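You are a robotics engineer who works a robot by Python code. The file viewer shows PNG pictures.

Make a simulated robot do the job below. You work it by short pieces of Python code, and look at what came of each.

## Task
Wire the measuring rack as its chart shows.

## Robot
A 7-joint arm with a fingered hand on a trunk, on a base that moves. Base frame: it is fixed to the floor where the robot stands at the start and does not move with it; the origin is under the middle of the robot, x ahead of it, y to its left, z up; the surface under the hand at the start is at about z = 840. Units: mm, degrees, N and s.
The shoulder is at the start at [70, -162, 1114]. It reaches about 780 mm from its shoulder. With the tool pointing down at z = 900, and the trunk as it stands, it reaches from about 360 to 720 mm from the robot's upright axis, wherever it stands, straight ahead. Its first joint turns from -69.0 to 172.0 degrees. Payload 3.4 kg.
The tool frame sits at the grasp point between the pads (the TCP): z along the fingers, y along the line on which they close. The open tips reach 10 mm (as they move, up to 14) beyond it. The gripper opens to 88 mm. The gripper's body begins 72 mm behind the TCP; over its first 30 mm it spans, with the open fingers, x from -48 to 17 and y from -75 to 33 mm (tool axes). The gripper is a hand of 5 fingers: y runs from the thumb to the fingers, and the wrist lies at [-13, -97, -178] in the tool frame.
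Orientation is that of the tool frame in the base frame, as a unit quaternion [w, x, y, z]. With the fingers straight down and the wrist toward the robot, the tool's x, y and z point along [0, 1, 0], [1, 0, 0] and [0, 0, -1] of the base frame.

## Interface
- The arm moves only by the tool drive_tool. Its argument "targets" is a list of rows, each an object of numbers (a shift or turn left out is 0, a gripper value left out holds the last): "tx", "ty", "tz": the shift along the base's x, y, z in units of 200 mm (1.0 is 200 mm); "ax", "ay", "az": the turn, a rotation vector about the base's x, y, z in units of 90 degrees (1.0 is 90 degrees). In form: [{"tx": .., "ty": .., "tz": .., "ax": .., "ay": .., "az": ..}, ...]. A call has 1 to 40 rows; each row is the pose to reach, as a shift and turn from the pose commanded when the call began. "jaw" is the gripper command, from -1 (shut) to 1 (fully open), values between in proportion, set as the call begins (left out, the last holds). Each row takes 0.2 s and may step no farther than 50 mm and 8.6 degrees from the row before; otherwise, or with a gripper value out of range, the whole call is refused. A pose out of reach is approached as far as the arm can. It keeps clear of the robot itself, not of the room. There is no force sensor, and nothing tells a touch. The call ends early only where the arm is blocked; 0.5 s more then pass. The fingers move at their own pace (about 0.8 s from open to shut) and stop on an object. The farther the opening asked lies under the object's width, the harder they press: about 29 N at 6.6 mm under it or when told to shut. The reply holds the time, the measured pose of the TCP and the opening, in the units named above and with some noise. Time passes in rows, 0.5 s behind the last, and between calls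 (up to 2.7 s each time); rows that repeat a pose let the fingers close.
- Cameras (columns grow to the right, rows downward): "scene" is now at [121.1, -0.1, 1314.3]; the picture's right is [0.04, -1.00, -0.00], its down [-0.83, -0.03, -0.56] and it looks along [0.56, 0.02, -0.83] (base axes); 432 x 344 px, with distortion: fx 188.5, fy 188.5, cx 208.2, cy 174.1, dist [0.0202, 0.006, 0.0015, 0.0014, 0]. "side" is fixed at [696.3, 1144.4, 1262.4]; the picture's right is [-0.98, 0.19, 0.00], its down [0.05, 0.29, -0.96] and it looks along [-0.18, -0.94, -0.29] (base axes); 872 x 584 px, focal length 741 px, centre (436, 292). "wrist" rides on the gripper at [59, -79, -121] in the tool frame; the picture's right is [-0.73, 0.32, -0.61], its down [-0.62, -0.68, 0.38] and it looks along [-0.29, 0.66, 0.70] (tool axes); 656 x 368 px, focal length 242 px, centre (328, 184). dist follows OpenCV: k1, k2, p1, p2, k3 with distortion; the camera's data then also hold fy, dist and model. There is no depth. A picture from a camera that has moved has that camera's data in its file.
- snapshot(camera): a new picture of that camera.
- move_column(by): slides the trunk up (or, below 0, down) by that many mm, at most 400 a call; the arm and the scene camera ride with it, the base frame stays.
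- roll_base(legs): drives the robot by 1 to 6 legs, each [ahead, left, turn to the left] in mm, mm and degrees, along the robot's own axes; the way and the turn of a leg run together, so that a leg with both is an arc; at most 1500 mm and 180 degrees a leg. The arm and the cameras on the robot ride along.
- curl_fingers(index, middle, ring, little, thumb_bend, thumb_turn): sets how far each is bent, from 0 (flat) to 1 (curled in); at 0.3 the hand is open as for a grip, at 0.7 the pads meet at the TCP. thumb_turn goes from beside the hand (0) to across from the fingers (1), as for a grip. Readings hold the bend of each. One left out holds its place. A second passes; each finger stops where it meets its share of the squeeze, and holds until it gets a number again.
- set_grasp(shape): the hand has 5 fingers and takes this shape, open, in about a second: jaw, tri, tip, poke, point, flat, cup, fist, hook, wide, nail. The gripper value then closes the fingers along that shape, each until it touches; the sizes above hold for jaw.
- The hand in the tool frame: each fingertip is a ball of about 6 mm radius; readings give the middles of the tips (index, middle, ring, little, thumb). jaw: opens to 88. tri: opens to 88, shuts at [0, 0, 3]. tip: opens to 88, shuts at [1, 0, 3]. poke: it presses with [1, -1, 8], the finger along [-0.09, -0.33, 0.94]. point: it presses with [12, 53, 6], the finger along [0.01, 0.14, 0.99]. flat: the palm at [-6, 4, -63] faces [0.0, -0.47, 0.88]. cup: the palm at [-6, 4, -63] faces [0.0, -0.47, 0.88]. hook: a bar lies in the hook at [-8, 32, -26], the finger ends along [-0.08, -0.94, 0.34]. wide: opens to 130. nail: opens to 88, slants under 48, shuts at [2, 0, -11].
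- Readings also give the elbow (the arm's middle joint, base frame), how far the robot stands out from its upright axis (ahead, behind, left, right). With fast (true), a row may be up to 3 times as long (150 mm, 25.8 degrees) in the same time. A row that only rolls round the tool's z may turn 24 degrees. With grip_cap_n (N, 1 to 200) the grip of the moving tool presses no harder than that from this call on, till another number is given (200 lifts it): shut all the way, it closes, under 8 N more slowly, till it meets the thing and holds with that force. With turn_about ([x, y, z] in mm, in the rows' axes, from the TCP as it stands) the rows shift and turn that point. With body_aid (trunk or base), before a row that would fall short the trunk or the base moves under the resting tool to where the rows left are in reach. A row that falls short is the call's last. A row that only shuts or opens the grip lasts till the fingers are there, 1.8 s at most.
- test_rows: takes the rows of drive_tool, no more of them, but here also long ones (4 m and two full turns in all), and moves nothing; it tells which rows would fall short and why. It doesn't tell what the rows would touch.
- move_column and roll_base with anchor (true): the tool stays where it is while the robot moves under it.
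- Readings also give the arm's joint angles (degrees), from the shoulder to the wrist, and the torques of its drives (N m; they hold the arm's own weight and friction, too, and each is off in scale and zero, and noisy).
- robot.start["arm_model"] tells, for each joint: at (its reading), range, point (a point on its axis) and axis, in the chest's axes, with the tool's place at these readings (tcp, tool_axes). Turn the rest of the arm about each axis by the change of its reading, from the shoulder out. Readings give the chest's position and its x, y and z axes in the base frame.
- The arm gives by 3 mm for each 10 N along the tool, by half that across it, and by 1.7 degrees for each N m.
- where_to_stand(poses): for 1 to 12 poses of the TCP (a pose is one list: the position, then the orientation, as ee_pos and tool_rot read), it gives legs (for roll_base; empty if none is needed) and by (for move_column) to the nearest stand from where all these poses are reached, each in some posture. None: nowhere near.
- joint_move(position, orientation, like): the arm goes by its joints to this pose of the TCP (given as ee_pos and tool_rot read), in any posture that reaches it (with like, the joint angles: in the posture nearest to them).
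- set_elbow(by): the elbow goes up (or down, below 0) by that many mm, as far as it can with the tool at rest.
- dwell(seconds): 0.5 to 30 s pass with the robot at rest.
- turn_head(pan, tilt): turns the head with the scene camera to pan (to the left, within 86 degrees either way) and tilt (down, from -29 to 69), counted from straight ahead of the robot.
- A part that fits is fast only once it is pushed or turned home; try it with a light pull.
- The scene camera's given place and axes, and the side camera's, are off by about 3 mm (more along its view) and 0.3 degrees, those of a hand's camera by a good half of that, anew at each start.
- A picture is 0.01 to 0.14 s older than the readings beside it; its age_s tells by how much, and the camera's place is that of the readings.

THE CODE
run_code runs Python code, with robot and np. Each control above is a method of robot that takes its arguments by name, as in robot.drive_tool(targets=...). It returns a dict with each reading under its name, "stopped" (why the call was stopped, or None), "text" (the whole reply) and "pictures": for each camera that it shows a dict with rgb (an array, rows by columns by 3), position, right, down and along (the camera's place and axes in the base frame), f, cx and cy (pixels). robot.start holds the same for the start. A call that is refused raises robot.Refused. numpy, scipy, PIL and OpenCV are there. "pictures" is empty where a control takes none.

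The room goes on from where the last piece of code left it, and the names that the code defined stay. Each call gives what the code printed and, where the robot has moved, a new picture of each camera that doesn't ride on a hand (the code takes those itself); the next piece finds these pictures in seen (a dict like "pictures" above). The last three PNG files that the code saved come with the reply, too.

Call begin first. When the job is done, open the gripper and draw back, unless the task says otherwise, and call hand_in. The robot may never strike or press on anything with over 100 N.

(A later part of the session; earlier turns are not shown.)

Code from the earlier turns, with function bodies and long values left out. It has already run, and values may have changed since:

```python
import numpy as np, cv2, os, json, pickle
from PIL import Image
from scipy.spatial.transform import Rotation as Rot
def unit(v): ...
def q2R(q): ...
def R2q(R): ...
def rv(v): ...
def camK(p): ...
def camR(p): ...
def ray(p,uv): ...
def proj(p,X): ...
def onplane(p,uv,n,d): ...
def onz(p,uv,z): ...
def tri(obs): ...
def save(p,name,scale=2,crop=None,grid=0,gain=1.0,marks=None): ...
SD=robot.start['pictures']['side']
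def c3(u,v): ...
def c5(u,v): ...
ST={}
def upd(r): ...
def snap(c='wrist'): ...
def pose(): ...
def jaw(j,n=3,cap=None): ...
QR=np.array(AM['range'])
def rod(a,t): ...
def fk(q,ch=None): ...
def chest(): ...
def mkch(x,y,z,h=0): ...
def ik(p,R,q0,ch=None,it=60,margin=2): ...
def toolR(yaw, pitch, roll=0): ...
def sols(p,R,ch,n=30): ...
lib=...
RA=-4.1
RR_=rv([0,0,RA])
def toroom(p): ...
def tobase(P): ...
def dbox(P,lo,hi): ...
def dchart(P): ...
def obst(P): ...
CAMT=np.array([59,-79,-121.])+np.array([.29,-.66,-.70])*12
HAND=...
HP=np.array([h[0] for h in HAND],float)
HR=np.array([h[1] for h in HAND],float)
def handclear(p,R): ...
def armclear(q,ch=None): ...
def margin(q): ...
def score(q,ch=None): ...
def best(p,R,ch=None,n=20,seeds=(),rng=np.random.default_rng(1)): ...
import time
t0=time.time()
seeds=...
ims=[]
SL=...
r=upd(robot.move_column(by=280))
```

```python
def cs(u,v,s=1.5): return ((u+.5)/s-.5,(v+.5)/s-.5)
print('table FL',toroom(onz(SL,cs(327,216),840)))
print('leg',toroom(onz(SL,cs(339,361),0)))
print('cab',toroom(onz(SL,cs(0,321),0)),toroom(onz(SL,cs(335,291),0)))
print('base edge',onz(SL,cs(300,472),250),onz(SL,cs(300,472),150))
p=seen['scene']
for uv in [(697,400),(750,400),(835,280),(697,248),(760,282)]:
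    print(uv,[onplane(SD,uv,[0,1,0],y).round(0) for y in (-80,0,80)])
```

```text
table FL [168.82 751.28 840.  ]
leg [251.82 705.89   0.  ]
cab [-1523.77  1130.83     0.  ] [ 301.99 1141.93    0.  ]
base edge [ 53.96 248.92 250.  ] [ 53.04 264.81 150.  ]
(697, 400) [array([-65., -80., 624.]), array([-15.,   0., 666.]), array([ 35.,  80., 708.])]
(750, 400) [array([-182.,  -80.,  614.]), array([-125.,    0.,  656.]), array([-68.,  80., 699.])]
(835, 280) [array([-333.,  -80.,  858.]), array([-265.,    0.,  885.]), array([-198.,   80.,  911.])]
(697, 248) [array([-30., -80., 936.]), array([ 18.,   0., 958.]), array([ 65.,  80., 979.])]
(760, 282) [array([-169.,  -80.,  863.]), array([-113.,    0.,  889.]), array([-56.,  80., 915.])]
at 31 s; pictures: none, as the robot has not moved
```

```python
def standok(X,Y,h):
    if np.hypot(X-252,Y-706)<261+55 or np.hypot(X-252,Y+365)<261+55: return False
    if Y>1135-261-40 or Y<-440+261+30: return False
    C=np.array([[60,90,0],[60,-90,0],[-240,90,0],[-240,-90,0]])@rv([0,0,h]).T
    return X+C[:,0].max()<169-30
seeds=[[86,30,-143,81,-132,64,6],[83,-21,136,81,75,-5,-123],[28,-16,35,81,126,57,-99],[20,-6,42,78,147,43,-110],[7,10,60,61,150,28,-93],[23,0,43,50,128,24,-85],[40,0,90,60,100,10,-100]]
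t0=time.time()
for pit in (35,50):
 for Ys in (143,400,638):
  res=[]
  for z in (1330,1390,1440):
    for h in (0,20,40,60,80):
      for Y in range(Ys-50,Ys+460,70):
        X=80
        while not standok(X,Y,h) and X>-100: X-=10
        if not standok(X,Y,h): continue
        ch=mkch(*tobase([X,Y,z]),h+RA)
        b=best(tobase([616,Ys,900]),toolR(RA,pit),ch,1,seeds)
        if b: res.append((round(b[0][0],1),X,Y,z,h,b[0][1].round(0),armclear(b[0][1],ch)['chart']))
  res.sort(key=lambda a:-a[0])
  print(pit,Ys)
  for a in res[:5]: print('  ',*a)
print(time.time()-t0)
```

```text
35 143
   33.9 30 373 1440 60 [  17.   67. -105.   64.   32.  -47. -136.] 71.9
   21.1 0 513 1330 80 [-42.  67. -87.  48.  -7. -15. -70.] 42.2
   13.2 30 93 1440 40 [  55.   16. -133.   37. -115.   68.   17.] 45.1
   12.3 50 163 1440 20 [  55.    4. -135.   36. -124.   68.   14.] 38.8
   12.0 30 373 1390 80 [  -8.   74. -104.   71. -152.   34.   75.] 78.8
35 400
   27.6 -30 560 1330 60 [  44.   12.  111.   83.  127.   29. -121.] 55.2
   25.5 20 490 1330 80 [ -20.   90.  -66.   94.   43.  -55. -131.] 84.1
   25.1 -60 770 1330 40 [  34.   26.   92.   52.  133.   31. -115.] 50.1
   23.1 -60 630 1330 60 [  29.   21.  103.   70.  132.   38. -111.] 46.3
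   22.5 -70 700 1330 60 [  18.   31.  103.   57.  139.   37. -109.] 45.0
35 638
   38.2 -60 798 1390 60 [ 18.  17.  80.  58. 124.  43. -73.] 224.1
   38.2 -50 588 1390 80 [ 37.  19. 109.  55.  83.  38. -57.] 208.1
   37.8 -60 798 1330 60 [  39.   15.  104.   74.  120.   34. -107.] 241.6
   37.8 -70 728 1390 60 [ 40.  15. 105.  54.  85.  28. -68.] 228.6
   37.7 -50 588 1330 80 [ 46.  16. 109.  73.  91.  38. -76.] 226.2
50 143
   10.9 30 373 1390 40 [  50.   58. -129.   77.   21.  -70. -129.] 41.7
   10.8 30 93 1440 60 [  50.   34. -135.   52. -122.   70.   49.] 35.9
   9.7 30 93 1440 80 [  41.   49. -137.   59. -116.   60.   61.] 40.2
   9.5 30 163 1440 60 [  48.   42. -138.   61. -129.   68.   57.] 46.0
   9.2 30 163 1440 40 [  52.   23. -136.   49. -132.   72.   43.] 27.8
50 400
   16.1 -60 770 1330 20 [  44.    9.   86.   48.  127.   10. -111.] 32.2
   14.8 -70 700 1330 40 [  34.   13.   90.   61.  138.   18. -108.] 29.6
   14.7 -30 560 1390 80 [ 16.  21. 127.  61. 131.  12. -93.] 29.3
   14.4 -60 630 1390 60 [ 27.  23. 119.  51. 122.   5. -97.] 28.9
   14.2 -60 630 1330 40 [  40.    3.   93.   70.  128.   16. -105.] 28.5
50 638
   43.5 -70 728 1390 80 [ 11.  20. 101.  52. 105.  29. -45.] 216.8
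   42.1 -60 798 1390 80 [  2.  22. 105.  51. 117.  24. -52.] 222.2
   41.4 -70 658 1390 80 [ 18.  18.  96.  52.  95.  34. -37.] 204.4
   36.9 -70 658 1330 80 [ 18.  14.  91.  72. 115.  42. -59.] 207.7
   36.9 -60 798 1390 60 [ 12.  14.  75.  57. 115.  32. -46.] 214.0
29.70528483390808
at 31 s; pictures: none, as the robot has not moved
```

```python
lib=r'''
def stand():
    c,A=chest(); P=toroom(c); return np.array([P[0],P[1],np.degrees(np.arctan2(A[1,0],A[0,0]))-RA,c[2]])
def base_to(X,Y,h=None,anchor=False,turn_first=False):
    s=stand(); legs=[]
    dh=0 if h is None else h-s[2]
    hh=s[2]+(dh if turn_first else 0)
    d=rv([0,0,-hh])@np.array([X-s[0],Y-s[1],0])
    if np.linalg.norm(d)>3: legs.append([float(d[0]),float(d[1]),0])
    if abs(dh)>1: legs.insert(0 if turn_first else len(legs),[0,0,float(dh)])
    if legs:
        kw={'anchor':True} if anchor else {}
        return upd(robot.roll_base(legs=legs,**kw))
def rows_to(p0,R0,wps,step=30,astep=6):
    rows=[];pa,Ra=p0,R0
    for p,R in wps:
        p=np.array(p,float)
        w=Rot.from_matrix(R@Ra.T).as_rotvec()
        n=int(max(1,np.ceil(np.linalg.norm(p-pa)/step),np.ceil(np.degrees(np.linalg.norm(w))/astep)))
        for i in range(1,n+1):
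            rows.append((pa+(p-pa)*i/n,Rot.from_rotvec(w*i/n).as_matrix()@Ra))
        pa,Ra=p,R
    return rows
def enc(p0,R0,rows):
    out=[]
    for p,R in rows:
        d=(p-p0)/200;w=np.degrees(Rot.from_matrix(R@R0.T).as_rotvec())/90
        out.append(dict(zip(['tx','ty','tz','ax','ay','az'],[float(x) for x in np.r_[d,w]])))
    return out
def stat():
    p,R=pose();q=np.array(ST['joint angles'])
    print('t',ST['t'],'P',toroom(p).round(1),'ypr',ypr(R).round(1),'q',q.round(0),'elb',toroom(ST['elbow']).round(0),'w',ST['grip_width'],'stand',stand().round(0),'clr',min(armclear(q).items(),key=lambda a:a[1]))
def ypr(R):
    M=R@np.diag([1,-1,-1.]); a=Rot.from_matrix(M).as_euler('ZXY',degrees=True)
    return np.array([a[0]-RA,-a[2],a[1]])
def TR(yaw,pitch,roll=0): return toolR(yaw+RA,pitch,roll)
def go(wps,step=30,astep=6,**kw):
    # wps: list of (room position, R base)
    p0,R0=pose()
    rows=rows_to(p0,R0,[(tobase(P),R) for P,R in wps],step,astep)
    pa,Ra=p0,R0
    for i in range(0,len(rows),40):
        ch=rows[i:i+40]
        r=upd(robot.drive_tool(targets=enc(pa,Ra,ch),**kw))
        if r['stopped']: break
        pa,Ra=ch[-1]
    return r
def jmove(P,R,like):
    return upd(robot.joint_move(position=[float(x) for x in tobase(P)],orientation=R2q(R),like=[float(x) for x in like]))
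'''
open('lib4.py','w').write(lib); exec(lib)
stat()
r=base_to(-150,150); r=base_to(-560,300,60); stat()
ch=chest()
P=np.array([-560+600,300-170,1250])
b=best(tobase(P),TR(0,35),ch,10,seeds)
for s_,q in b: print(round(s_),q.round(0))
```

```text
t 31.4 P [ 432.1 -338.8 1512.5] ypr [94.1  0.2  0. ] q [ 10. 147.  -8.  91. -30.  57. 173.] elb [  81. -328. 1649.] w 76.9 stand [  -0.   -2.    4. 1392.] clr ('right', 41.2)
t 41.1 P [ -34.7  467.4 1512.3] ypr [149.8  -0.    0. ] q [ 10. 147.  -8.  91. -30.  57. 173.] elb [-242.  179. 1646.] w 76.9 stand [-555.  298.   60. 1391.] clr ('right', 560.7)
18 [136.  22. 108. 126.  12. -15. -89.]
18 [ 92.  14.  91. 126. -61. -45.   9.]
8 [  64.   16.   80.  126.  121.   73. -153.]
8 [  64.   16.   80.  126.  121.   73. -153.]
6 [  31.  132.  -69.  126. -121.   75.    2.]
6 [  62.   17.   79.  126.  121.   75. -152.]
5 [  -0.  142.  -65.  126.   62.  -50. -163.]
5 [  33.  131.  -69.  126. -121.   76.    1.]
5 [  61.   17.   78.  126.  121.   76. -151.]
4 [  60.   17.   78.  126.  122.   77. -151.]
3 [  -6.  144.  -65.  126. -119.   45.   21.]
3 [  -6.  144.  -65.  126. -119.   45.   21.]
3 [ 167.   33.  115.  126. -120.   38.   27.]
3 [ 58.  18.  77. 126. -58. -78.  30.]
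2 [ 138.   23.  109.  126. -162.   15.   84.]
at 41 s; pictures: scene, side
```

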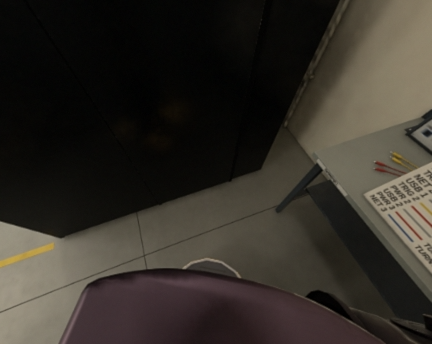

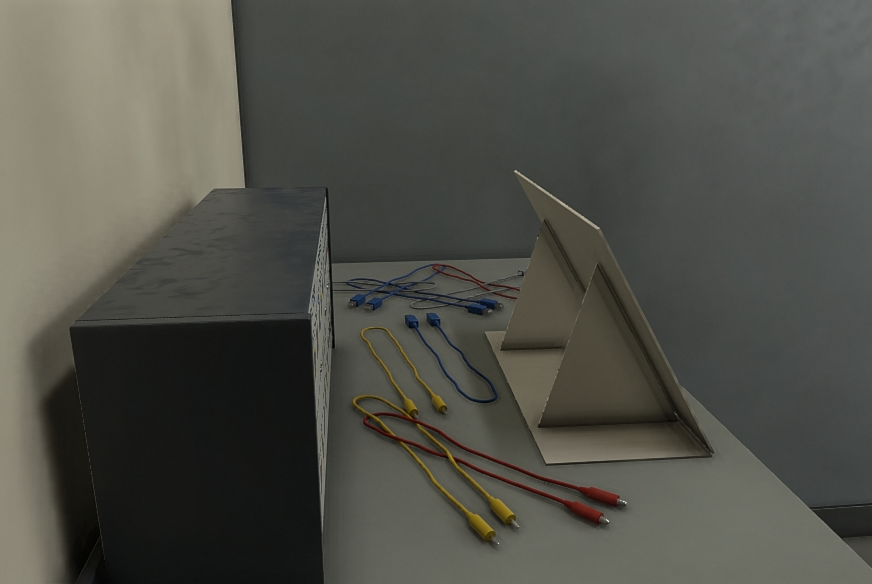

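```python
r=base_to(-640,298)
s=stand()
def rel(dx,dy,z): return np.array([s[0]+dx,s[1]+dy,z])
try:
    r=jmove(rel(630,-160,1080),TR(0,35),[60,12,111,100,127,29,-121]); stat()
    r=go([(rel(640,-160,1000),TR(0,35))]); stat()
    r=go([(rel(640,-160,900),TR(0,35))]); stat()
    r=upd(robot.dwell(seconds=3)); stat()
    print(r['text'])
except robot.Refused as e: print(e)
```

```text
t 51.4 P [  -8.7  142.6 1080. ] ypr [-0.1 35.2  0. ] q [  50.    8.   99.  107.  132.   50. -135.] elb [-287.  443. 1195.] w 76.9 stand [-640.  300.   60. 1391.] clr ('table', 432.6)
t 52.5 P [  2.9 140.  999.4] ypr [ 0.1 34.9  0. ] q [  45.   10.  106.   92.  130.   38. -126.] elb [-296.  425. 1172.] w 76.9 stand [-640.  300.   60. 1391.] clr ('table', 364.1)
t 54.5 P [  1.2 139.9 900. ] ypr [ 0.1 34.9  0. ] q [  40.   14.  118.   70.  116.   19. -109.] elb [-291.  388. 1159.] w 76.9 stand [-640.  300.   60. 1391.] clr ('table', 298.9)
t 57.5 P [  1.  139.8 899.9] ypr [ 0.1 34.9  0. ] q [  40.   14.  118.   70.  116.   19. -109.] elb [-293.  389. 1158.] w 76.9 stand [-640.  300.   60. 1391.] clr ('table', 299.0)
t: 57.5
ee_pos: [11.0, 139.4, 899.9]
tool_rot: [0.01, 0.953, -0.033, 0.3]
grip_width: 76.9
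shape: tip
bend: [0.31, 0.93, 0.95, 0.96, 0.34, 0.97]
fingertips: [[0.7, 48.8, 2.1], [-7.2, -3.0, -38.5], [-20.9, -6.0, -45.5], [-30.6, -6.3, -52.3], [0.3, -50.6, 1.0]]
joint angles: [40.5, 13.7, 117.6, 69.6, 116.3, 19.1, -108.8]
joint torques: [6.63, 5.25, -2.88, 2.5, 0.06, -0.44, 0.04]
elbow: [-264.1, 409.3, 1158.1]
trunk travel left (down, up): [-878.0, 62.0]
robot x, y, heading: [-618.7, 345.8, 55.6]
stands out: [325.0, 261.0, 261.0, 673.0]
chest position: [-617.0, 345.3, 1390.8]
chest axes: [[0.562, 0.8271, -0.0002], [-0.8271, 0.562, 0.0021], [0.0018, -0.001, 1.0]]
head pan, tilt: [10.0, 60.0]
at 58 s; pictures: scene, side
```

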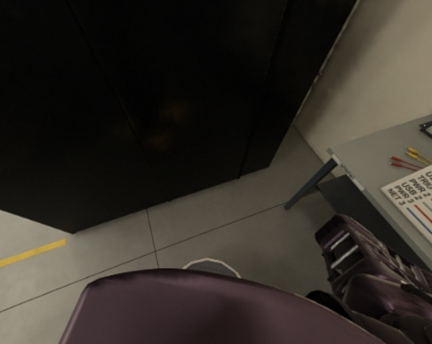

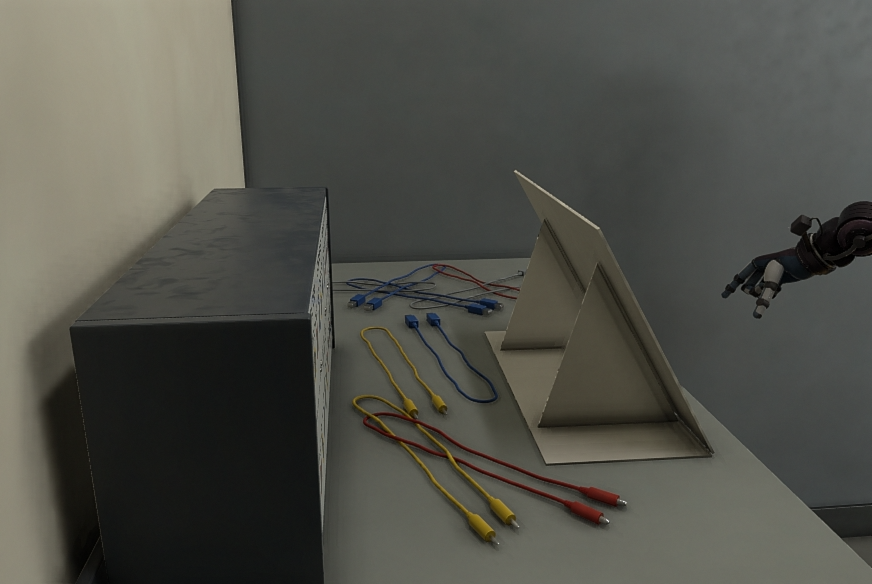

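```python
lib=r'''
def sim(wps,ch=None,q=None,step=30,astep=6,start=None):
    q=np.array(ST['joint angles'] if q is None else q,float)
    p0,R0=fk(q,ch)[:2]
    rows=rows_to(p0,R0,[(tobase(P),R) for P,R in wps],step,astep)
    mm=1e9;mc=('',1e9);hc=('',1e9);okall=True
    for p,R in rows:
        q,ok=ik(p,R,q,ch,it=15,margin=1)
        okall&=ok; mm=min(mm,margin(q).min())
        c=min(armclear(q,ch).items(),key=lambda a:a[1]); mc=c if c[1]<mc[1] else mc
        c=min(handclear(p,R).items(),key=lambda a:a[1]); hc=c if c[1]<hc[1] else hc
        if not ok: break
    return dict(ok=okall,q=q.round(0),mm=round(mm,1),arm=mc,hand=hc)
'''
open('lib5.py','w').write(lib); exec(lib)
r=upd(robot.set_elbow(by=50)); stat()
for wp in [[(rel(600,-160,1000),TR(0,35))],[(rel(520,-160,900),TR(45,30))],[(rel(480,-160,860),TR(90,30))],[(rel(450,-100,860),TR(130,30))],[(rel(560,-160,900),TR(0,35))],[(rel(560,-260,860),TR(-45,30))],[(rel(540,-260,860),TR(-90,30))],[(rel(640,-160,900),TR(0,35))]]:
    print('pred',sim(wp)); r=go(wp); stat()
save(snap('side'),'a.png',5,(700,150,872,340),gain=1.6)
```

```text
t 61.0 P [  1.3 139.7 900.2] ypr [ 0.1 34.9  0. ] q [  51.   22.  136.   69.  140.    6. -153.] elb [-249.  394. 1201.] w 76.9 stand [-640.  300.   60. 1392.] clr ('table', 298.8)
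pred {'ok': True, 'q': array([  58.,   10.,  121.,  101.,  147.,   29., -156.]), 'mm': np.float64(15.9), 'arm': ('table', 321.3), 'hand': ('table', 207.6)}
t 62.3 P [ -37.7  141.8 1001.5] ypr [ 0.1 34.9  0. ] q [  52.    7.  115.  102.  142.   34. -145.] elb [-297.  451. 1196.] w 76.9 stand [-640.  302.   60. 1392.] clr ('table', 394.2)
pred {'ok': False, 'q': array([  -9.,   -5.,   70.,  103.,  163.,   53., -104.]), 'mm': np.float64(1.0), 'arm': ('table', 399.2), 'hand': ('table', 269.6)}
t 64.0 P [-74.6 142.3 953.5] ypr [19.7 32.5 -0.6] q [  -9.   -1.   69.  103.  164.   56. -101.] elb [-466.  237. 1083.] w 76.9 stand [-640.  302.   60. 1390.] clr ('table', 411.0)
pred {'ok': False, 'q': array([-19.,  -2.,  60., 103., 163.,  52., -93.]), 'mm': np.float64(1.0), 'arm': ('table', 423.8), 'hand': ('table', 269.1)}
t 64.7 P [-76.2 143.4 953.1] ypr [20.4 32.8 -0.8] q [-11.  -1.  67. 103. 164.  56. -99.] elb [-473.  233. 1089.] w 76.9 stand [-640.  300.   60. 1391.] clr ('table', 411.8)
pred {'ok': False, 'q': array([-20.,  -2.,  60., 103., 163.,  52., -92.]), 'mm': np.float64(1.0), 'arm': ('table', 423.8), 'hand': ('table', 269.7)}
t 65.9 P [-75.1 144.4 951.6] ypr [20.4 32.8 -0.8] q [ -10.   -2.   68.  103.  163.   55. -100.] elb [-474.  236. 1083.] w 76.9 stand [-639.  301.   60. 1391.] clr ('table', 410.7)
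pred {'ok': True, 'q': array([  5.,  -3.,  76.,  88., 138.,  50., -79.]), 'mm': np.float64(6.8), 'arm': ('table', 364.6), 'hand': ('table', 260.1)}
t 67.8 P [-78.2 138.8 900. ] ypr [ 0.1 34.7 -0.2] q [ -1.  -2.  68.  89. 140.  55. -73.] elb [-449.  279. 1082.] w 76.9 stand [-639.  301.   60. 1391.] clr ('table', 365.5)
pred {'ok': True, 'q': array([ 12.,  25.,  82.,  42., 121.,  70., -36.]), 'mm': np.float64(11.4), 'arm': ('table', 254.6), 'hand': ('table', 222.1)}
t 69.9 P [-76.8  44.4 858.5] ypr [-45.1  30.1   0. ] q [ 12.  24.  82.  43. 121.  70. -35.] elb [-303.  257. 1129.] w 76.9 stand [-641.  300.   60. 1392.] clr ('table', 257.2)
pred {'ok': False, 'q': array([ 16.,  38.,  84.,  16., 118.,  75., -14.]), 'mm': np.float64(6.4), 'arm': ('table', 234.5), 'hand': ('table', 216.3)}
t 71.3 P [-84.4  42.6 860.7] ypr [-60.4  30.2   0.1] q [ 16.  41.  83.  11. 117.  72. -12.] elb [-242.  225. 1188.] w 76.9 stand [-641.  300.   60. 1392.] clr ('table', 234.2)
pred {'ok': False, 'q': array([ 18.,  44.,  80.,   3., 114.,  68.,  -9.]), 'mm': np.float64(1.0), 'arm': ('table', 233.8), 'hand': ('table', 220.5)}
t 74.1 P [  0.1 141.9 899.8] ypr [ 0.2 34.8 -0.1] q [  7.  11.  69.  70. 136.  52. -70.] elb [-370.  279. 1097.] w 76.9 stand [-641.  301.   60. 1392.] clr ('table', 302.3)
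at 74 s; pictures: scene, side, a.png
```

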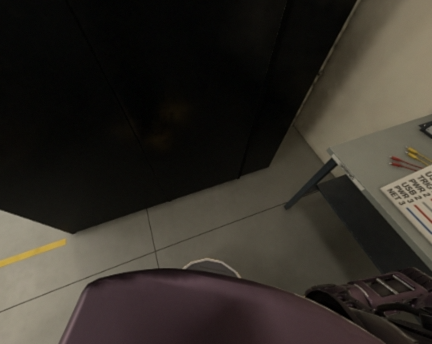

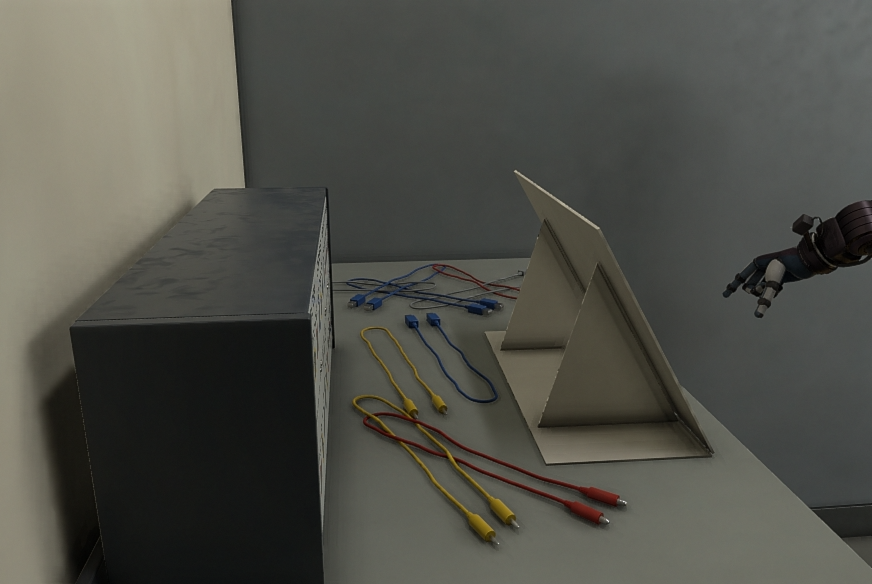

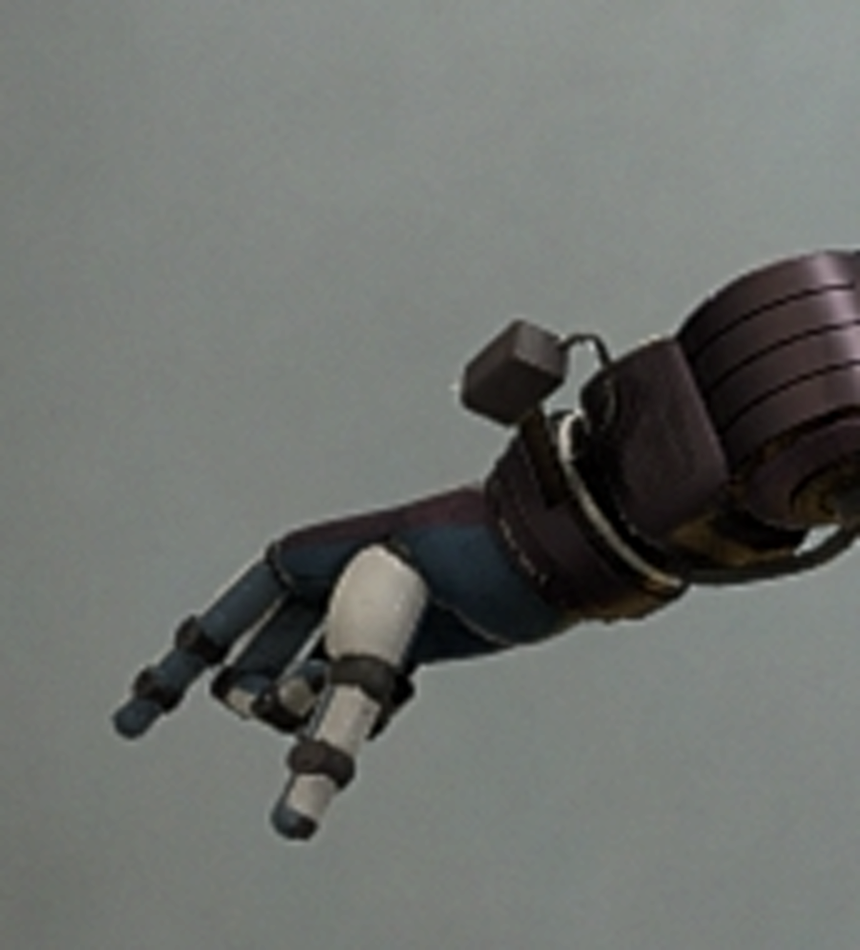

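```python
lib=r'''
CH0=(np.zeros(3),np.eye(3))
Zp,ZR,ZP,ZA=fk(np.zeros(7),CH0)
SH=ZP[1].copy(); WR0=ZP[5].copy(); WT=(WR0-Zp)@ZR
def rodv(a,t):
    K=np.array([[0,-a[2],a[1]],[a[2],0,-a[0]],[-a[1],a[0],0]])
    return np.eye(3)+np.sin(t)[...,None,None]*K+(1-np.cos(t))[...,None,None]*(K@K)
def angabout(a,u,v):
    return np.arctan2(np.cross(u,v)@a,(u*v).sum(-1)-(u@a)*(v@a))
def dav(R,a1,a2,a3,sg):
    v=R@a3;A=a1@a3;B=a1@np.cross(a2,a3)
    q2=np.arctan2(B,A)+sg*np.arccos(np.clip((v@a1)/np.hypot(A,B),-1,1))
    R2=rodv(a2,q2);q1=angabout(a1,R2@a3,v)
    R3=np.swapaxes(rodv(a1,q1)@R2,-1,-2)@R
    q3=angabout(a3,np.broadcast_to(a2,v.shape),R3@a2)
    return np.stack([q1,q2,q3],-1)
_g=np.radians(np.linspace(8,144,400));_w=(rodv(ZA[3],_g)@(WR0-ZP[3]))+ZP[3]-SH;_d=np.linalg.norm(_w,axis=1)
_i=_d.argmax();_g=_g[_i:];_d=_d[_i:]
def allik(p,R,ch,ns=90):
    pc=(np.array(p,float)-ch[0])@ch[1];Rc=ch[1].T@R
    W=pc+Rc@WT-SH;d=np.linalg.norm(W)
    if d>=_d[0] or d<=_d[-1]: return np.zeros((0,7)),np.zeros((0,3,3))
    q4=np.interp(-d,-_d,_g);R4=rod(ZA[3],q4);w0=R4@(WR0-ZP[3])+ZP[3]-SH
    u=W/d;c=np.cross(unit(w0),u);R0=rod(unit(c),np.arctan2(np.linalg.norm(c),unit(w0)@u))
    Rs=rodv(u,np.linspace(0,2*np.pi,ns,endpoint=False))@R0
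    Rw=np.swapaxes(Rs@R4,-1,-2)@Rc@ZR.T
    E=(Rs@(ZP[3]-SH)+SH)@ch[1].T+ch[0]
    out=[];pts=[]
    for s1 in(1,-1):
        a=dav(Rs,ZA[0],ZA[1],ZA[2],s1)
        for s2 in(1,-1):
            b=dav(Rw,ZA[4],ZA[5],ZA[6],s2)
            q=np.degrees(np.c_[a,np.full(ns,q4),b]);q=(q+180)%360-180
            ok=((q>QR[:,0]+1)&(q<QR[:,1]-1)).all(1)
            out.append(q[ok]);pts.append(E[ok])
    E=np.vstack(pts);n=len(E)
    return np.vstack(out),np.stack([np.tile(ch[1]@SH+ch[0],(n,1)),E,np.tile(np.array(p)+R@WT,(n,1))],1)
_t=np.linspace(0,1,7)[None,:,None];_r=np.r_[np.full(7,55.),np.linspace(55,45,7)]
def clearv(S):
    P=np.concatenate([S[:,:1]+_t*(S[:,1:2]-S[:,:1]),S[:,1:2]+_t*(S[:,2:3]-S[:,1:2])],1)
    o=obst(toroom(P.reshape(-1,3)))
    return (np.min(list(o.values()),0).reshape(len(S),-1)-_r).min(1)
def selfv(S,ch):
    P=np.concatenate([S[:,1:2]+_t*(S[:,2:3]-S[:,1:2]),S[:,:1]*.35+.65*S[:,1:2]],1);L=(P-ch[0])@ch[1]
    d=np.minimum(dbox(L,[-60,-110,-125],[185,110,75]),np.minimum(dbox(L,[-240,-90,-1500],[40,90,150]),dbox(L,[-20,-70,60],[170,70,300])))
    return d.min(1)-50
def quality(Q,S,ch,sing=True):
    m=np.minimum(Q-QR[:,0],QR[:,1]-Q)*np.array([1,1.5,1,1,1,1.5,1])
    s=np.minimum(m.min(1),clearv(S)/1.8); s=np.minimum(s,selfv(S,ch))
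    if sing: s=np.minimum(s,np.abs(Q[:,5])*1.3+3)
    return s
def bestq(P,R,ch=None,fam=None):
    ch=ch or chest();Q,S=allik(tobase(P),R,ch)
    if fam is not None and len(Q): k=fam(Q);Q=Q[k];S=S[k]
    if not len(Q): return -99,None
    s=quality(Q,S,ch);i=s.argmax();return round(float(s[i]),1),Q[i]
def sch(X,Y,h,z): return mkch(*tobase([X,Y,z]),h+RA)
def standok(X,Y,h):
    if np.hypot(X-252,Y-706)<261+50 or np.hypot(X-252,Y+365)<261+50: return False
    if Y>1135-261-40 or Y<-440+261+30: return False
    C=np.array([[60,90,0],[60,-90,0],[-240,90,0],[-240,-90,0]])@rv([0,0,h]).T
    return X+C[:,0].max()<169-30
'''
open('lib6.py','w').write(lib); exec(lib)
Q,S=allik(tobase(rel(640,-160,1000)),TR(0,35),chest());print(len(Q))
for q in Q[::12]: 
    p,R=fk(q)[:2];print(q.round(0),toroom(p).round(1),ypr(R).round(1))
sc,q=bestq(rel(640,-160,1000),TR(0,35),fam=lambda Q:Q[:,2]>60);print(sc,q)
t0=time.time();r=jmove(rel(640,-160,1000),TR(0,35),q);stat();print(time.time()-t0)
for h in (30,45,60,75):
  for z in (1330,1390):
    row=[]
    for Ys in range(143,640,55):
        bb=(-99,)
        for Y in range(Ys-100,Ys+400,40):
            for X in range(80,-140,-20):
                if standok(X,Y,h): break
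            else: continue
            sc,q=bestq([616,Ys,900],TR(0,35),sch(X,Y,h,z))
            if sc>bb[0]: bb=(sc,X,Y-Ys,int(q[2]))
        row.append(bb)
    print(h,z,row)
```

```text
91
[ -65.   96.   -2.   91. -138.   61.   26.] [   2.1  141.3 1000.1] [-0. 35.  0.]
[ 11.  11.  71.  91. 142.  66. -89.] [  1.9 141.2 999.8] [-0. 35.  0.]
[  42.    9.  103.   91.  130.   40. -121.] [  1.8 141.4 999.8] [-0. 35.  0.]
[  83.   35.  144.   91. -149.   17.  103.] [  2.1 141.6 999.9] [ 0. 35.  0.]
[ -6.  19.  54.  91. -26. -78. 110.] [   1.9  141.4 1000. ] [-0. 35.  0.]
[ 24.   8.  84.  91. -45. -56.  78.] [   2.   141.4 1000. ] [-0. 35.  0.]
[ 55.  13. 116.  91. -48. -28.  41.] [   2.   141.4 1000. ] [-0. 35.  0.]
[ 81.  33. 142.  91.  24. -16. -67.] [  1.9 141.5 999.9] [ 0. 35.  0.]
46.8 [ 39.41   8.44 100.23  91.27 -49.78 -42.49  62.07]
t 80.0 P [  1.9 141.2 999.7] ypr [-0.1 34.8 -0. ] q [ 40.   8. 101.  92. -50. -42.  60.] elb [-311.  412. 1162.] w 76.9 stand [-638.  301.   60. 1391.] clr ('table', 363.7)
2.9089949131011963
30 1330 [(20.6, 40, 260, 126), (20.6, 40, 260, 126), (19.1, 40, 220, 127), (20.8, -20, 220, -126), (17.4, -20, 180, -128), (35.2, -60, 380, 91), (52.7, -60, 340, 66), (49.4, -40, 300, 55), (41.7, -60, 220, 48), (32.4, -40, 180, 41)]
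30 1390 [(18.7, 40, 260, 126), (18.7, 40, 260, 126), (18.6, 0, 260, -127), (21.4, -20, 220, -125), (21.7, -20, 180, -123), (21.0, -60, 300, 109), (39.3, -60, 260, 71), (45.8, -40, 300, 18), (41.5, -60, 180, 35), (43.7, -40, 180, 36)]
45 1330 [(18.7, 0, 380, -125), (16.7, 20, 300, 130), (17.7, -40, 340, -118), (20.4, -40, 260, -121), (21.5, -40, 220, -120), (39.7, -60, 340, 101), (52.9, -60, 260, 78), (52.9, -60, 260, 75), (50.1, -60, 220, 71), (41.8, -40, 180, 64)]
45 1390 [(26.6, 20, 340, -120), (23.9, 20, 300, -123), (22.6, 20, 220, -124), (22.5, -40, 260, -124), (23.2, -20, 180, -123), (27.0, -60, 300, 104), (45.6, -60, 260, 79), (52.0, -60, 180, 58), (52.0, -60, 180, 58), (49.5, -60, 140, 57)]
60 1330 [(40.3, 20, 340, -94), (38.5, 20, 300, -64), (30.6, -20, 300, -115), (24.9, 20, 180, -93), (24.0, -20, 180, 122), (38.5, -60, 260, 107), (52.9, -60, 180, 93), (52.9, -60, 180, 91), (52.9, -60, 180, 91), (52.2, -60, 140, 92)]
60 1390 [(39.6, 20, 300, -103), (39.6, 20, 300, -103), (34.0, 0, 260, -112), (31.0, 20, 180, -110), (27.6, -40, 220, -119), (30.3, -40, 180, 114), (46.9, -60, 220, 93), (52.9, -60, 100, 84), (52.9, -60, 100, 84), (56.3, -40, 180, 82)]
75 1330 [(43.7, 20, 300, -95), (43.7, 20, 300, -95), (41.2, 0, 260, -85), (40.7, 20, 140, -94), (33.2, -40, 220, -91), (34.1, -40, 180, 112), (47.6, -60, 300, 96), (48.8, -40, 300, 98), (50.5, -60, 20, 96), (50.5, -60, 20, 96)]
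75 1390 [(44.4, 20, 180, -97), (44.4, 20, 180, -97), (44.4, 20, 180, -97), (44.4, 20, 180, -97), (39.1, 0, 140, -107), (35.1, -40, 140, -110), (44.0, -60, 220, 101), (52.9, -40, 60, 92), (52.9, -60, 20, 92), (54.9, -40, 180, 92)]
at 80 s; pictures: scene, side
```

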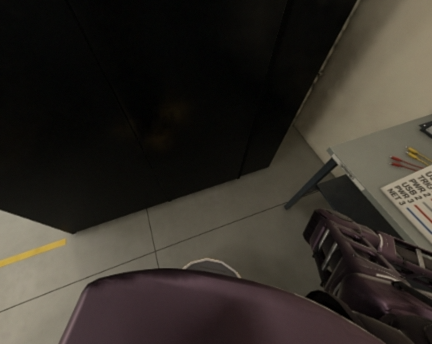

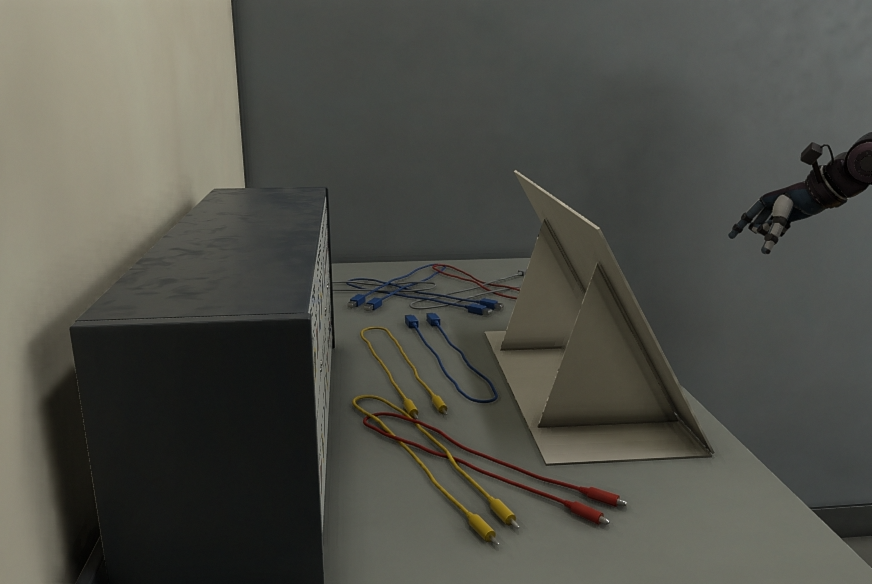

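```python
lib=r'''
import time
class Abort(Exception): pass
def curq(): return np.array(ST['joint angles'],float)
def cfgclear(q,ch):
    p,R,pts,_=fk(q,ch);S=pts[None,[1,3,5]]
    return float(clearv(S)[0]),min(handclear(p,R).values()),float(selfv(S,ch)[0]),p,R
def dp(wps,ch=None,q0=None,endw=6.0,fam=None,step=40,astep=10,endq=None,maxd=40):
    ch=ch or chest();q0=curq() if q0 is None else np.array(q0,float)
    p0,R0=fk(q0,ch)[:2]
    rows=[(p0,R0)]*2+rows_to(p0,R0,[(tobase(P),R) for P,R in wps],step,astep);rows+=[rows[-1]]*2
    Qp=q0[None];C=np.zeros(1);back=[];Qs=[];Ss=[]
    for p,R in rows:
        Q,S=allik(p,R,ch,120)
        if not len(Q): return None
        s=quality(Q,S,ch,False)
        D=np.abs(Q[:,None]-Qp[None]);E=(D**2).sum(-1)/150+np.where(D.max(-1)>maxd,1e6,0)+C[None]
        b=E.argmin(1);C=E.min(1)+np.maximum(20-s,0)**2/8+np.where(s<2,1e4,0)
        back.append(b);Qs.append(Q);Ss.append(s);Qp=Q
    se=np.minimum(quality(Q,S,ch),40);F=C-endw*se
    if fam is not None: F=F+np.where(fam(Q),0,1e5)
    if endq is not None: F=C+((Q-endq)**2).sum(1)/5
    i=F.argmin()
    if F[i]>5e3: return None
    cost=F[i];eq=se[i];path=[];mn=99
    for k in range(len(rows)-1,-1,-1):
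        path.append(Qs[k][i]);mn=min(mn,Ss[k][i]);i=back[k][i]
    path=[q0]+path[::-1];rows=[(p0,R0)]+rows
    return dict(path=path,rows=rows,cost=round(float(cost)),minq=round(float(mn)),endq=round(float(eq)),q=path[-1].round(0),hand=min(min(handclear(p,R).values()) for p,R in rows),ch=ch)
def show(pl): return None if pl is None else {k:v for k,v in pl.items() if k not in('path','rows','ch')}
def runplan(pl,tol=12,hmin=8):
    if pl is None: raise Abort('no plan')
    if pl['hand']<hmin: raise Abort('hand clearance %s'%pl['hand'])
    path,rows,ch=pl['path'],pl['rows'],pl['ch'];i=0;n=len(path)
    while i<n-1:
        j=i+1
        for k in range(i+2,n):
            ok=True;PP=np.array([r[0] for r in rows[i:k+1]]);PP=np.vstack([PP[:-1]+(PP[1:]-PP[:-1])*f for f in(0,.25,.5,.75,1)])
            for t in np.linspace(0,1,9)[1:-1]:
                a,h,s,p,R=cfgclear(path[i]+(path[k]-path[i])*t,ch)
                da=min(np.degrees(Rot.from_matrix(R@r[1].T).magnitude()) for r in rows[i:k+1])
                if a<12 or s<2 or h<min(20,pl['hand']-2) or np.linalg.norm(PP-p,axis=1).min()>tol or da>12: ok=False;break
            if not ok: break
            j=k
        p,R=rows[j]
        if np.abs(path[j]-path[i]).max()>2.5 or j==n-1:
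            r=upd(robot.joint_move(position=[float(x) for x in p],orientation=R2q(R),like=[float(x) for x in path[j]]))
            if np.linalg.norm(pose()[0]-p)>8 or np.abs(curq()-path[j]).max()>25:
                stat();print('wanted',toroom(p),path[j].round(0));raise Abort('off plan')
        i=j
def mv(wps,hmin=8,**kw):
    pl=dp(wps,**kw)
    if pl is None: raise Abort('no plan')
    runplan(pl,hmin=hmin);return pl
def basecheck(X,Y,h=None,z=None,q=None,s=None):
    s=stand() if s is None else s;q=curq() if q is None else q;h=s[2] if h is None else h;z=s[3] if z is None else z
    out=[]
    for t in np.linspace(0,1,15):
        x,y=s[0]+(X-s[0])*t,s[1]+(Y-s[1])*t
        out.append(cfgclear(q,sch(x,y,s[2],z))[:2]+(min(np.hypot(x-252,y-706),np.hypot(x-252,y+365))-261,))
    if abs(h-s[2])>1:
      for t in np.linspace(0,1,10): out.append(cfgclear(q,sch(X,Y,s[2]+(h-s[2])*t,z))[:2]+(999,))
    return np.min(out,0)
def drive(X,Y,h=None,amin=15,hmin=15):
    c=basecheck(X,Y,h)
    if c[0]<amin or c[1]<hmin or c[2]<35: raise Abort('base path %s'%c)
    r=base_to(X,Y,h)
    if r and r['stopped']: raise Abort('base stopped')
def go(wps,step=30,astep=6,check=True,**kw):
    p0,R0=pose()
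    rows=rows_to(p0,R0,[(tobase(P),R) for P,R in wps],step,astep)
    if check:
        sm=sim(wps)
        if not sm['ok'] or sm['arm'][1]<8: raise Abort('sim %s'%sm)
    pa,Ra=p0,R0
    for i in range(0,len(rows),40):
        ch=rows[i:i+40]
        r=upd(robot.drive_tool(targets=enc(pa,Ra,ch),**kw))
        pa,Ra=ch[-1]
        if r['stopped'] or np.linalg.norm(pose()[0]-pa)>6:
            stat();raise Abort('go fell short '+r['text'][:300])
    return r
def here(): p,R=pose(); return toroom(p),R
'''
open('lib7.py','w').write(lib); exec(lib)
drive(-640,300,75)
s=stand()
pl=dp([(rel(570,-100,1220),TR(45,10))]);print(show(pl))
runplan(pl);stat()
print(basecheck(-40,500))
```

```text
{'cost': -88, 'minq': 18, 'endq': 18, 'q': array([ 94.,  36.,  89., 126., -58., -67., -47.]), 'hand': 226.6}
t 88.6 P [ -66.8  201.5 1219.5] ypr [45.1 10.2 -0. ] q [ 94.  36.  89. 126. -58. -68. -47.] elb [-209.  500. 1405.] w 76.9 stand [-639.  301.   75. 1389.] clr ('chart', 563.7)
[242.63 125.7   96.35]
at 89 s; pictures: scene, side
```

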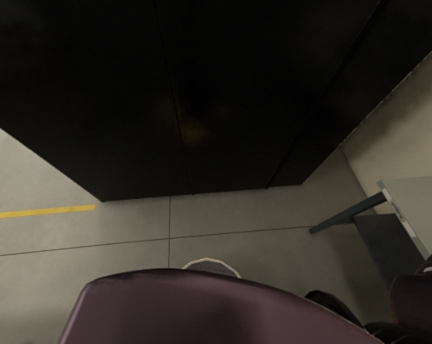

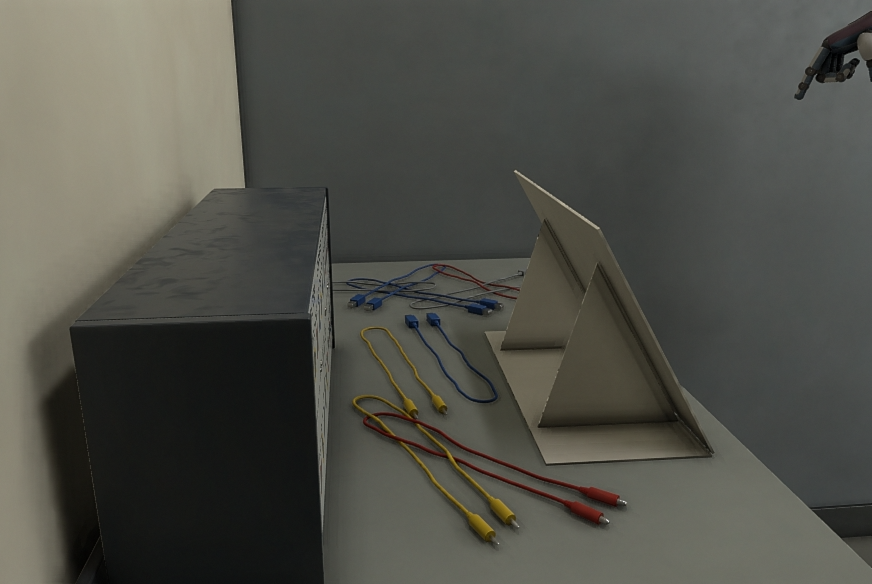

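```python
upd(robot.turn_head(pan=-60,tilt=50)); A=snap('scene')
drive(-400,0)
upd(robot.turn_head(pan=-40,tilt=55)); B=snap('scene')
Image.fromarray(np.hstack([save(A,None,2,grid=50,gain=2.2),save(B,None,2,grid=50,gain=2.2)])).save('a.png')
```

```text
at 97 s; pictures: scene, side, a.png
```

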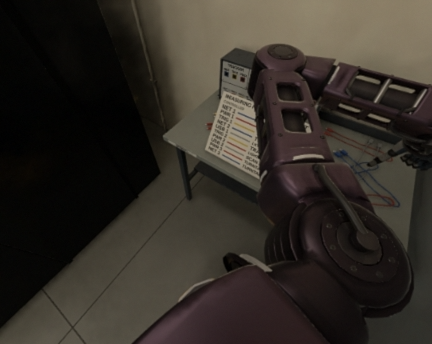

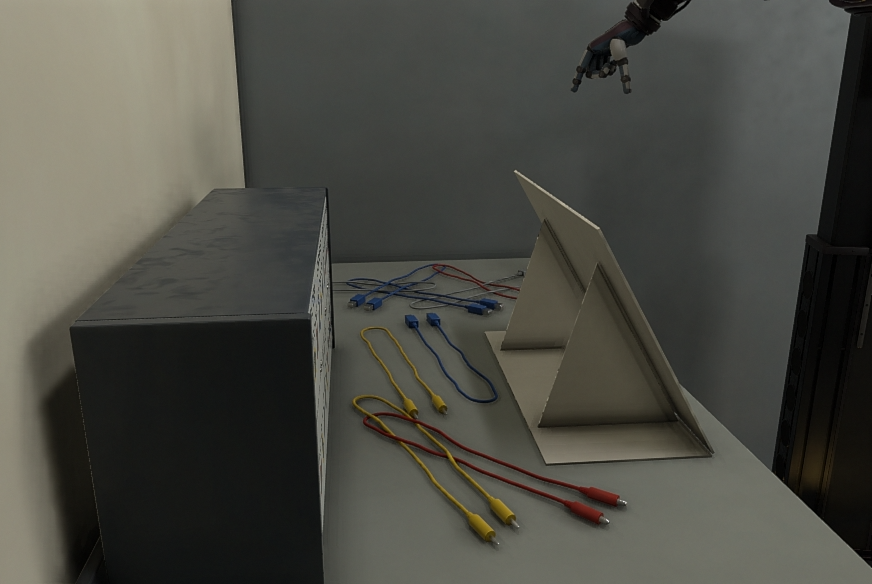

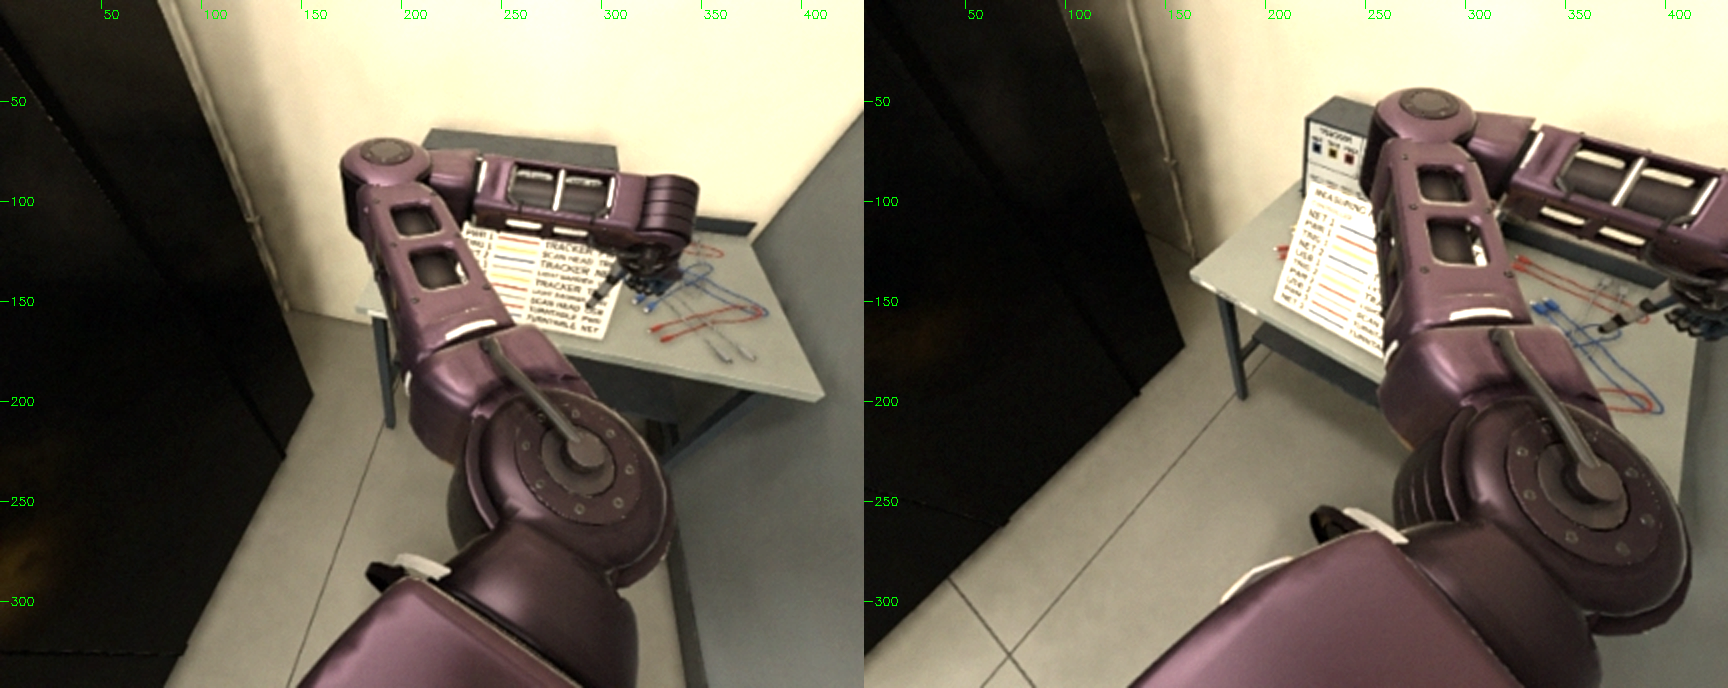

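```python
nY=RR_[:,1];nX=RR_[:,0]
for Y in (660,690,720): print(toroom(onplane(B,(196,169),nY,Y)))
print(toroom(tri([(A,(195,214)),(B,(189,199))])[0]))
upd(robot.move_column(by=-0)) if False else None
drive(-520,450)
upd(robot.turn_head(pan=-35,tilt=55)); C=snap('scene'); W=snap('wrist')
Image.fromarray(np.hstack([save(C,None,2,grid=50,gain=2.2),save(W,None,1.87,grid=50,gain=2)[:688]])).save('a.png')
```

```text
[323.43 660.   424.01]
[357.4  690.   363.17]
[391.37 720.   302.33]
[249.16 718.44 -25.69]
at 103 s; pictures: scene, side
```

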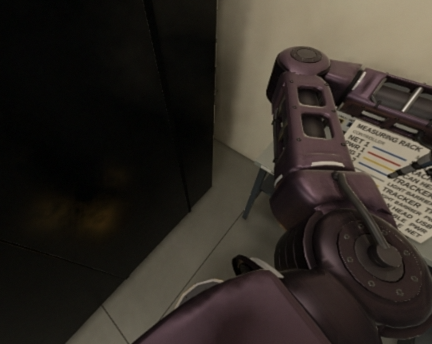

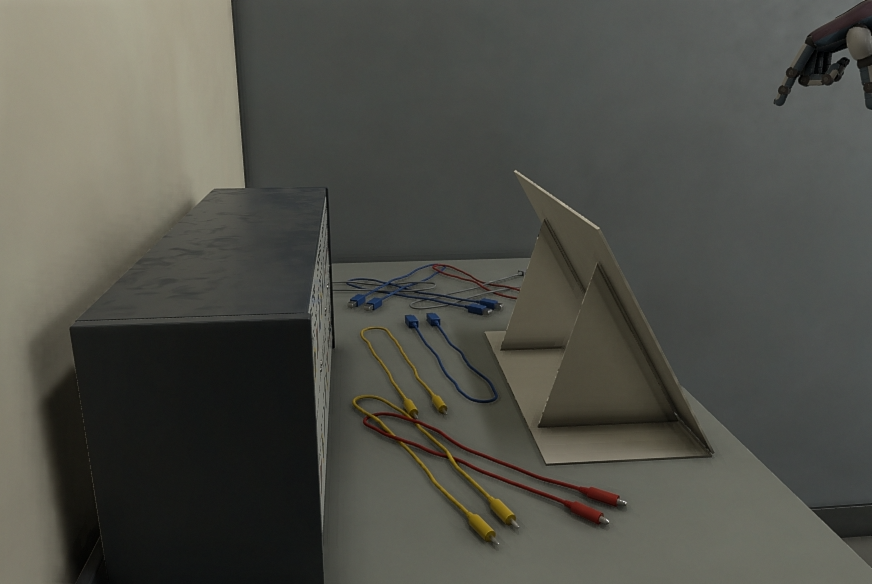

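```python
jaw(-0.5)
drive(-40,520)
upd(robot.turn_head(pan=-70,tilt=55))
pl=dp([([570,400,1150],TR(80,5)),([570,400,960],TR(90,0))]);print(show(pl))
runplan(pl);stat()
V=[snap()]
save(V[0],'a.png',2.5,grid=50,gain=1.4)
```

```text
{'cost': -124, 'minq': 18, 'endq': 23, 'q': array([ 127.,   84.,  124.,   89.,  -36.,  -40., -148.]), 'hand': 33.9}
t 115.3 P [569.4 399.5 960.3] ypr [90.1  0.2  0. ] q [ 122.   83.  128.   89.  -35.  -41. -148.] elb [ 440.  481. 1383.] w 22.6 stand [ -36.  514.   75. 1389.] clr ('chart', 64.5)
at 115 s; pictures: scene, side, a.png
```

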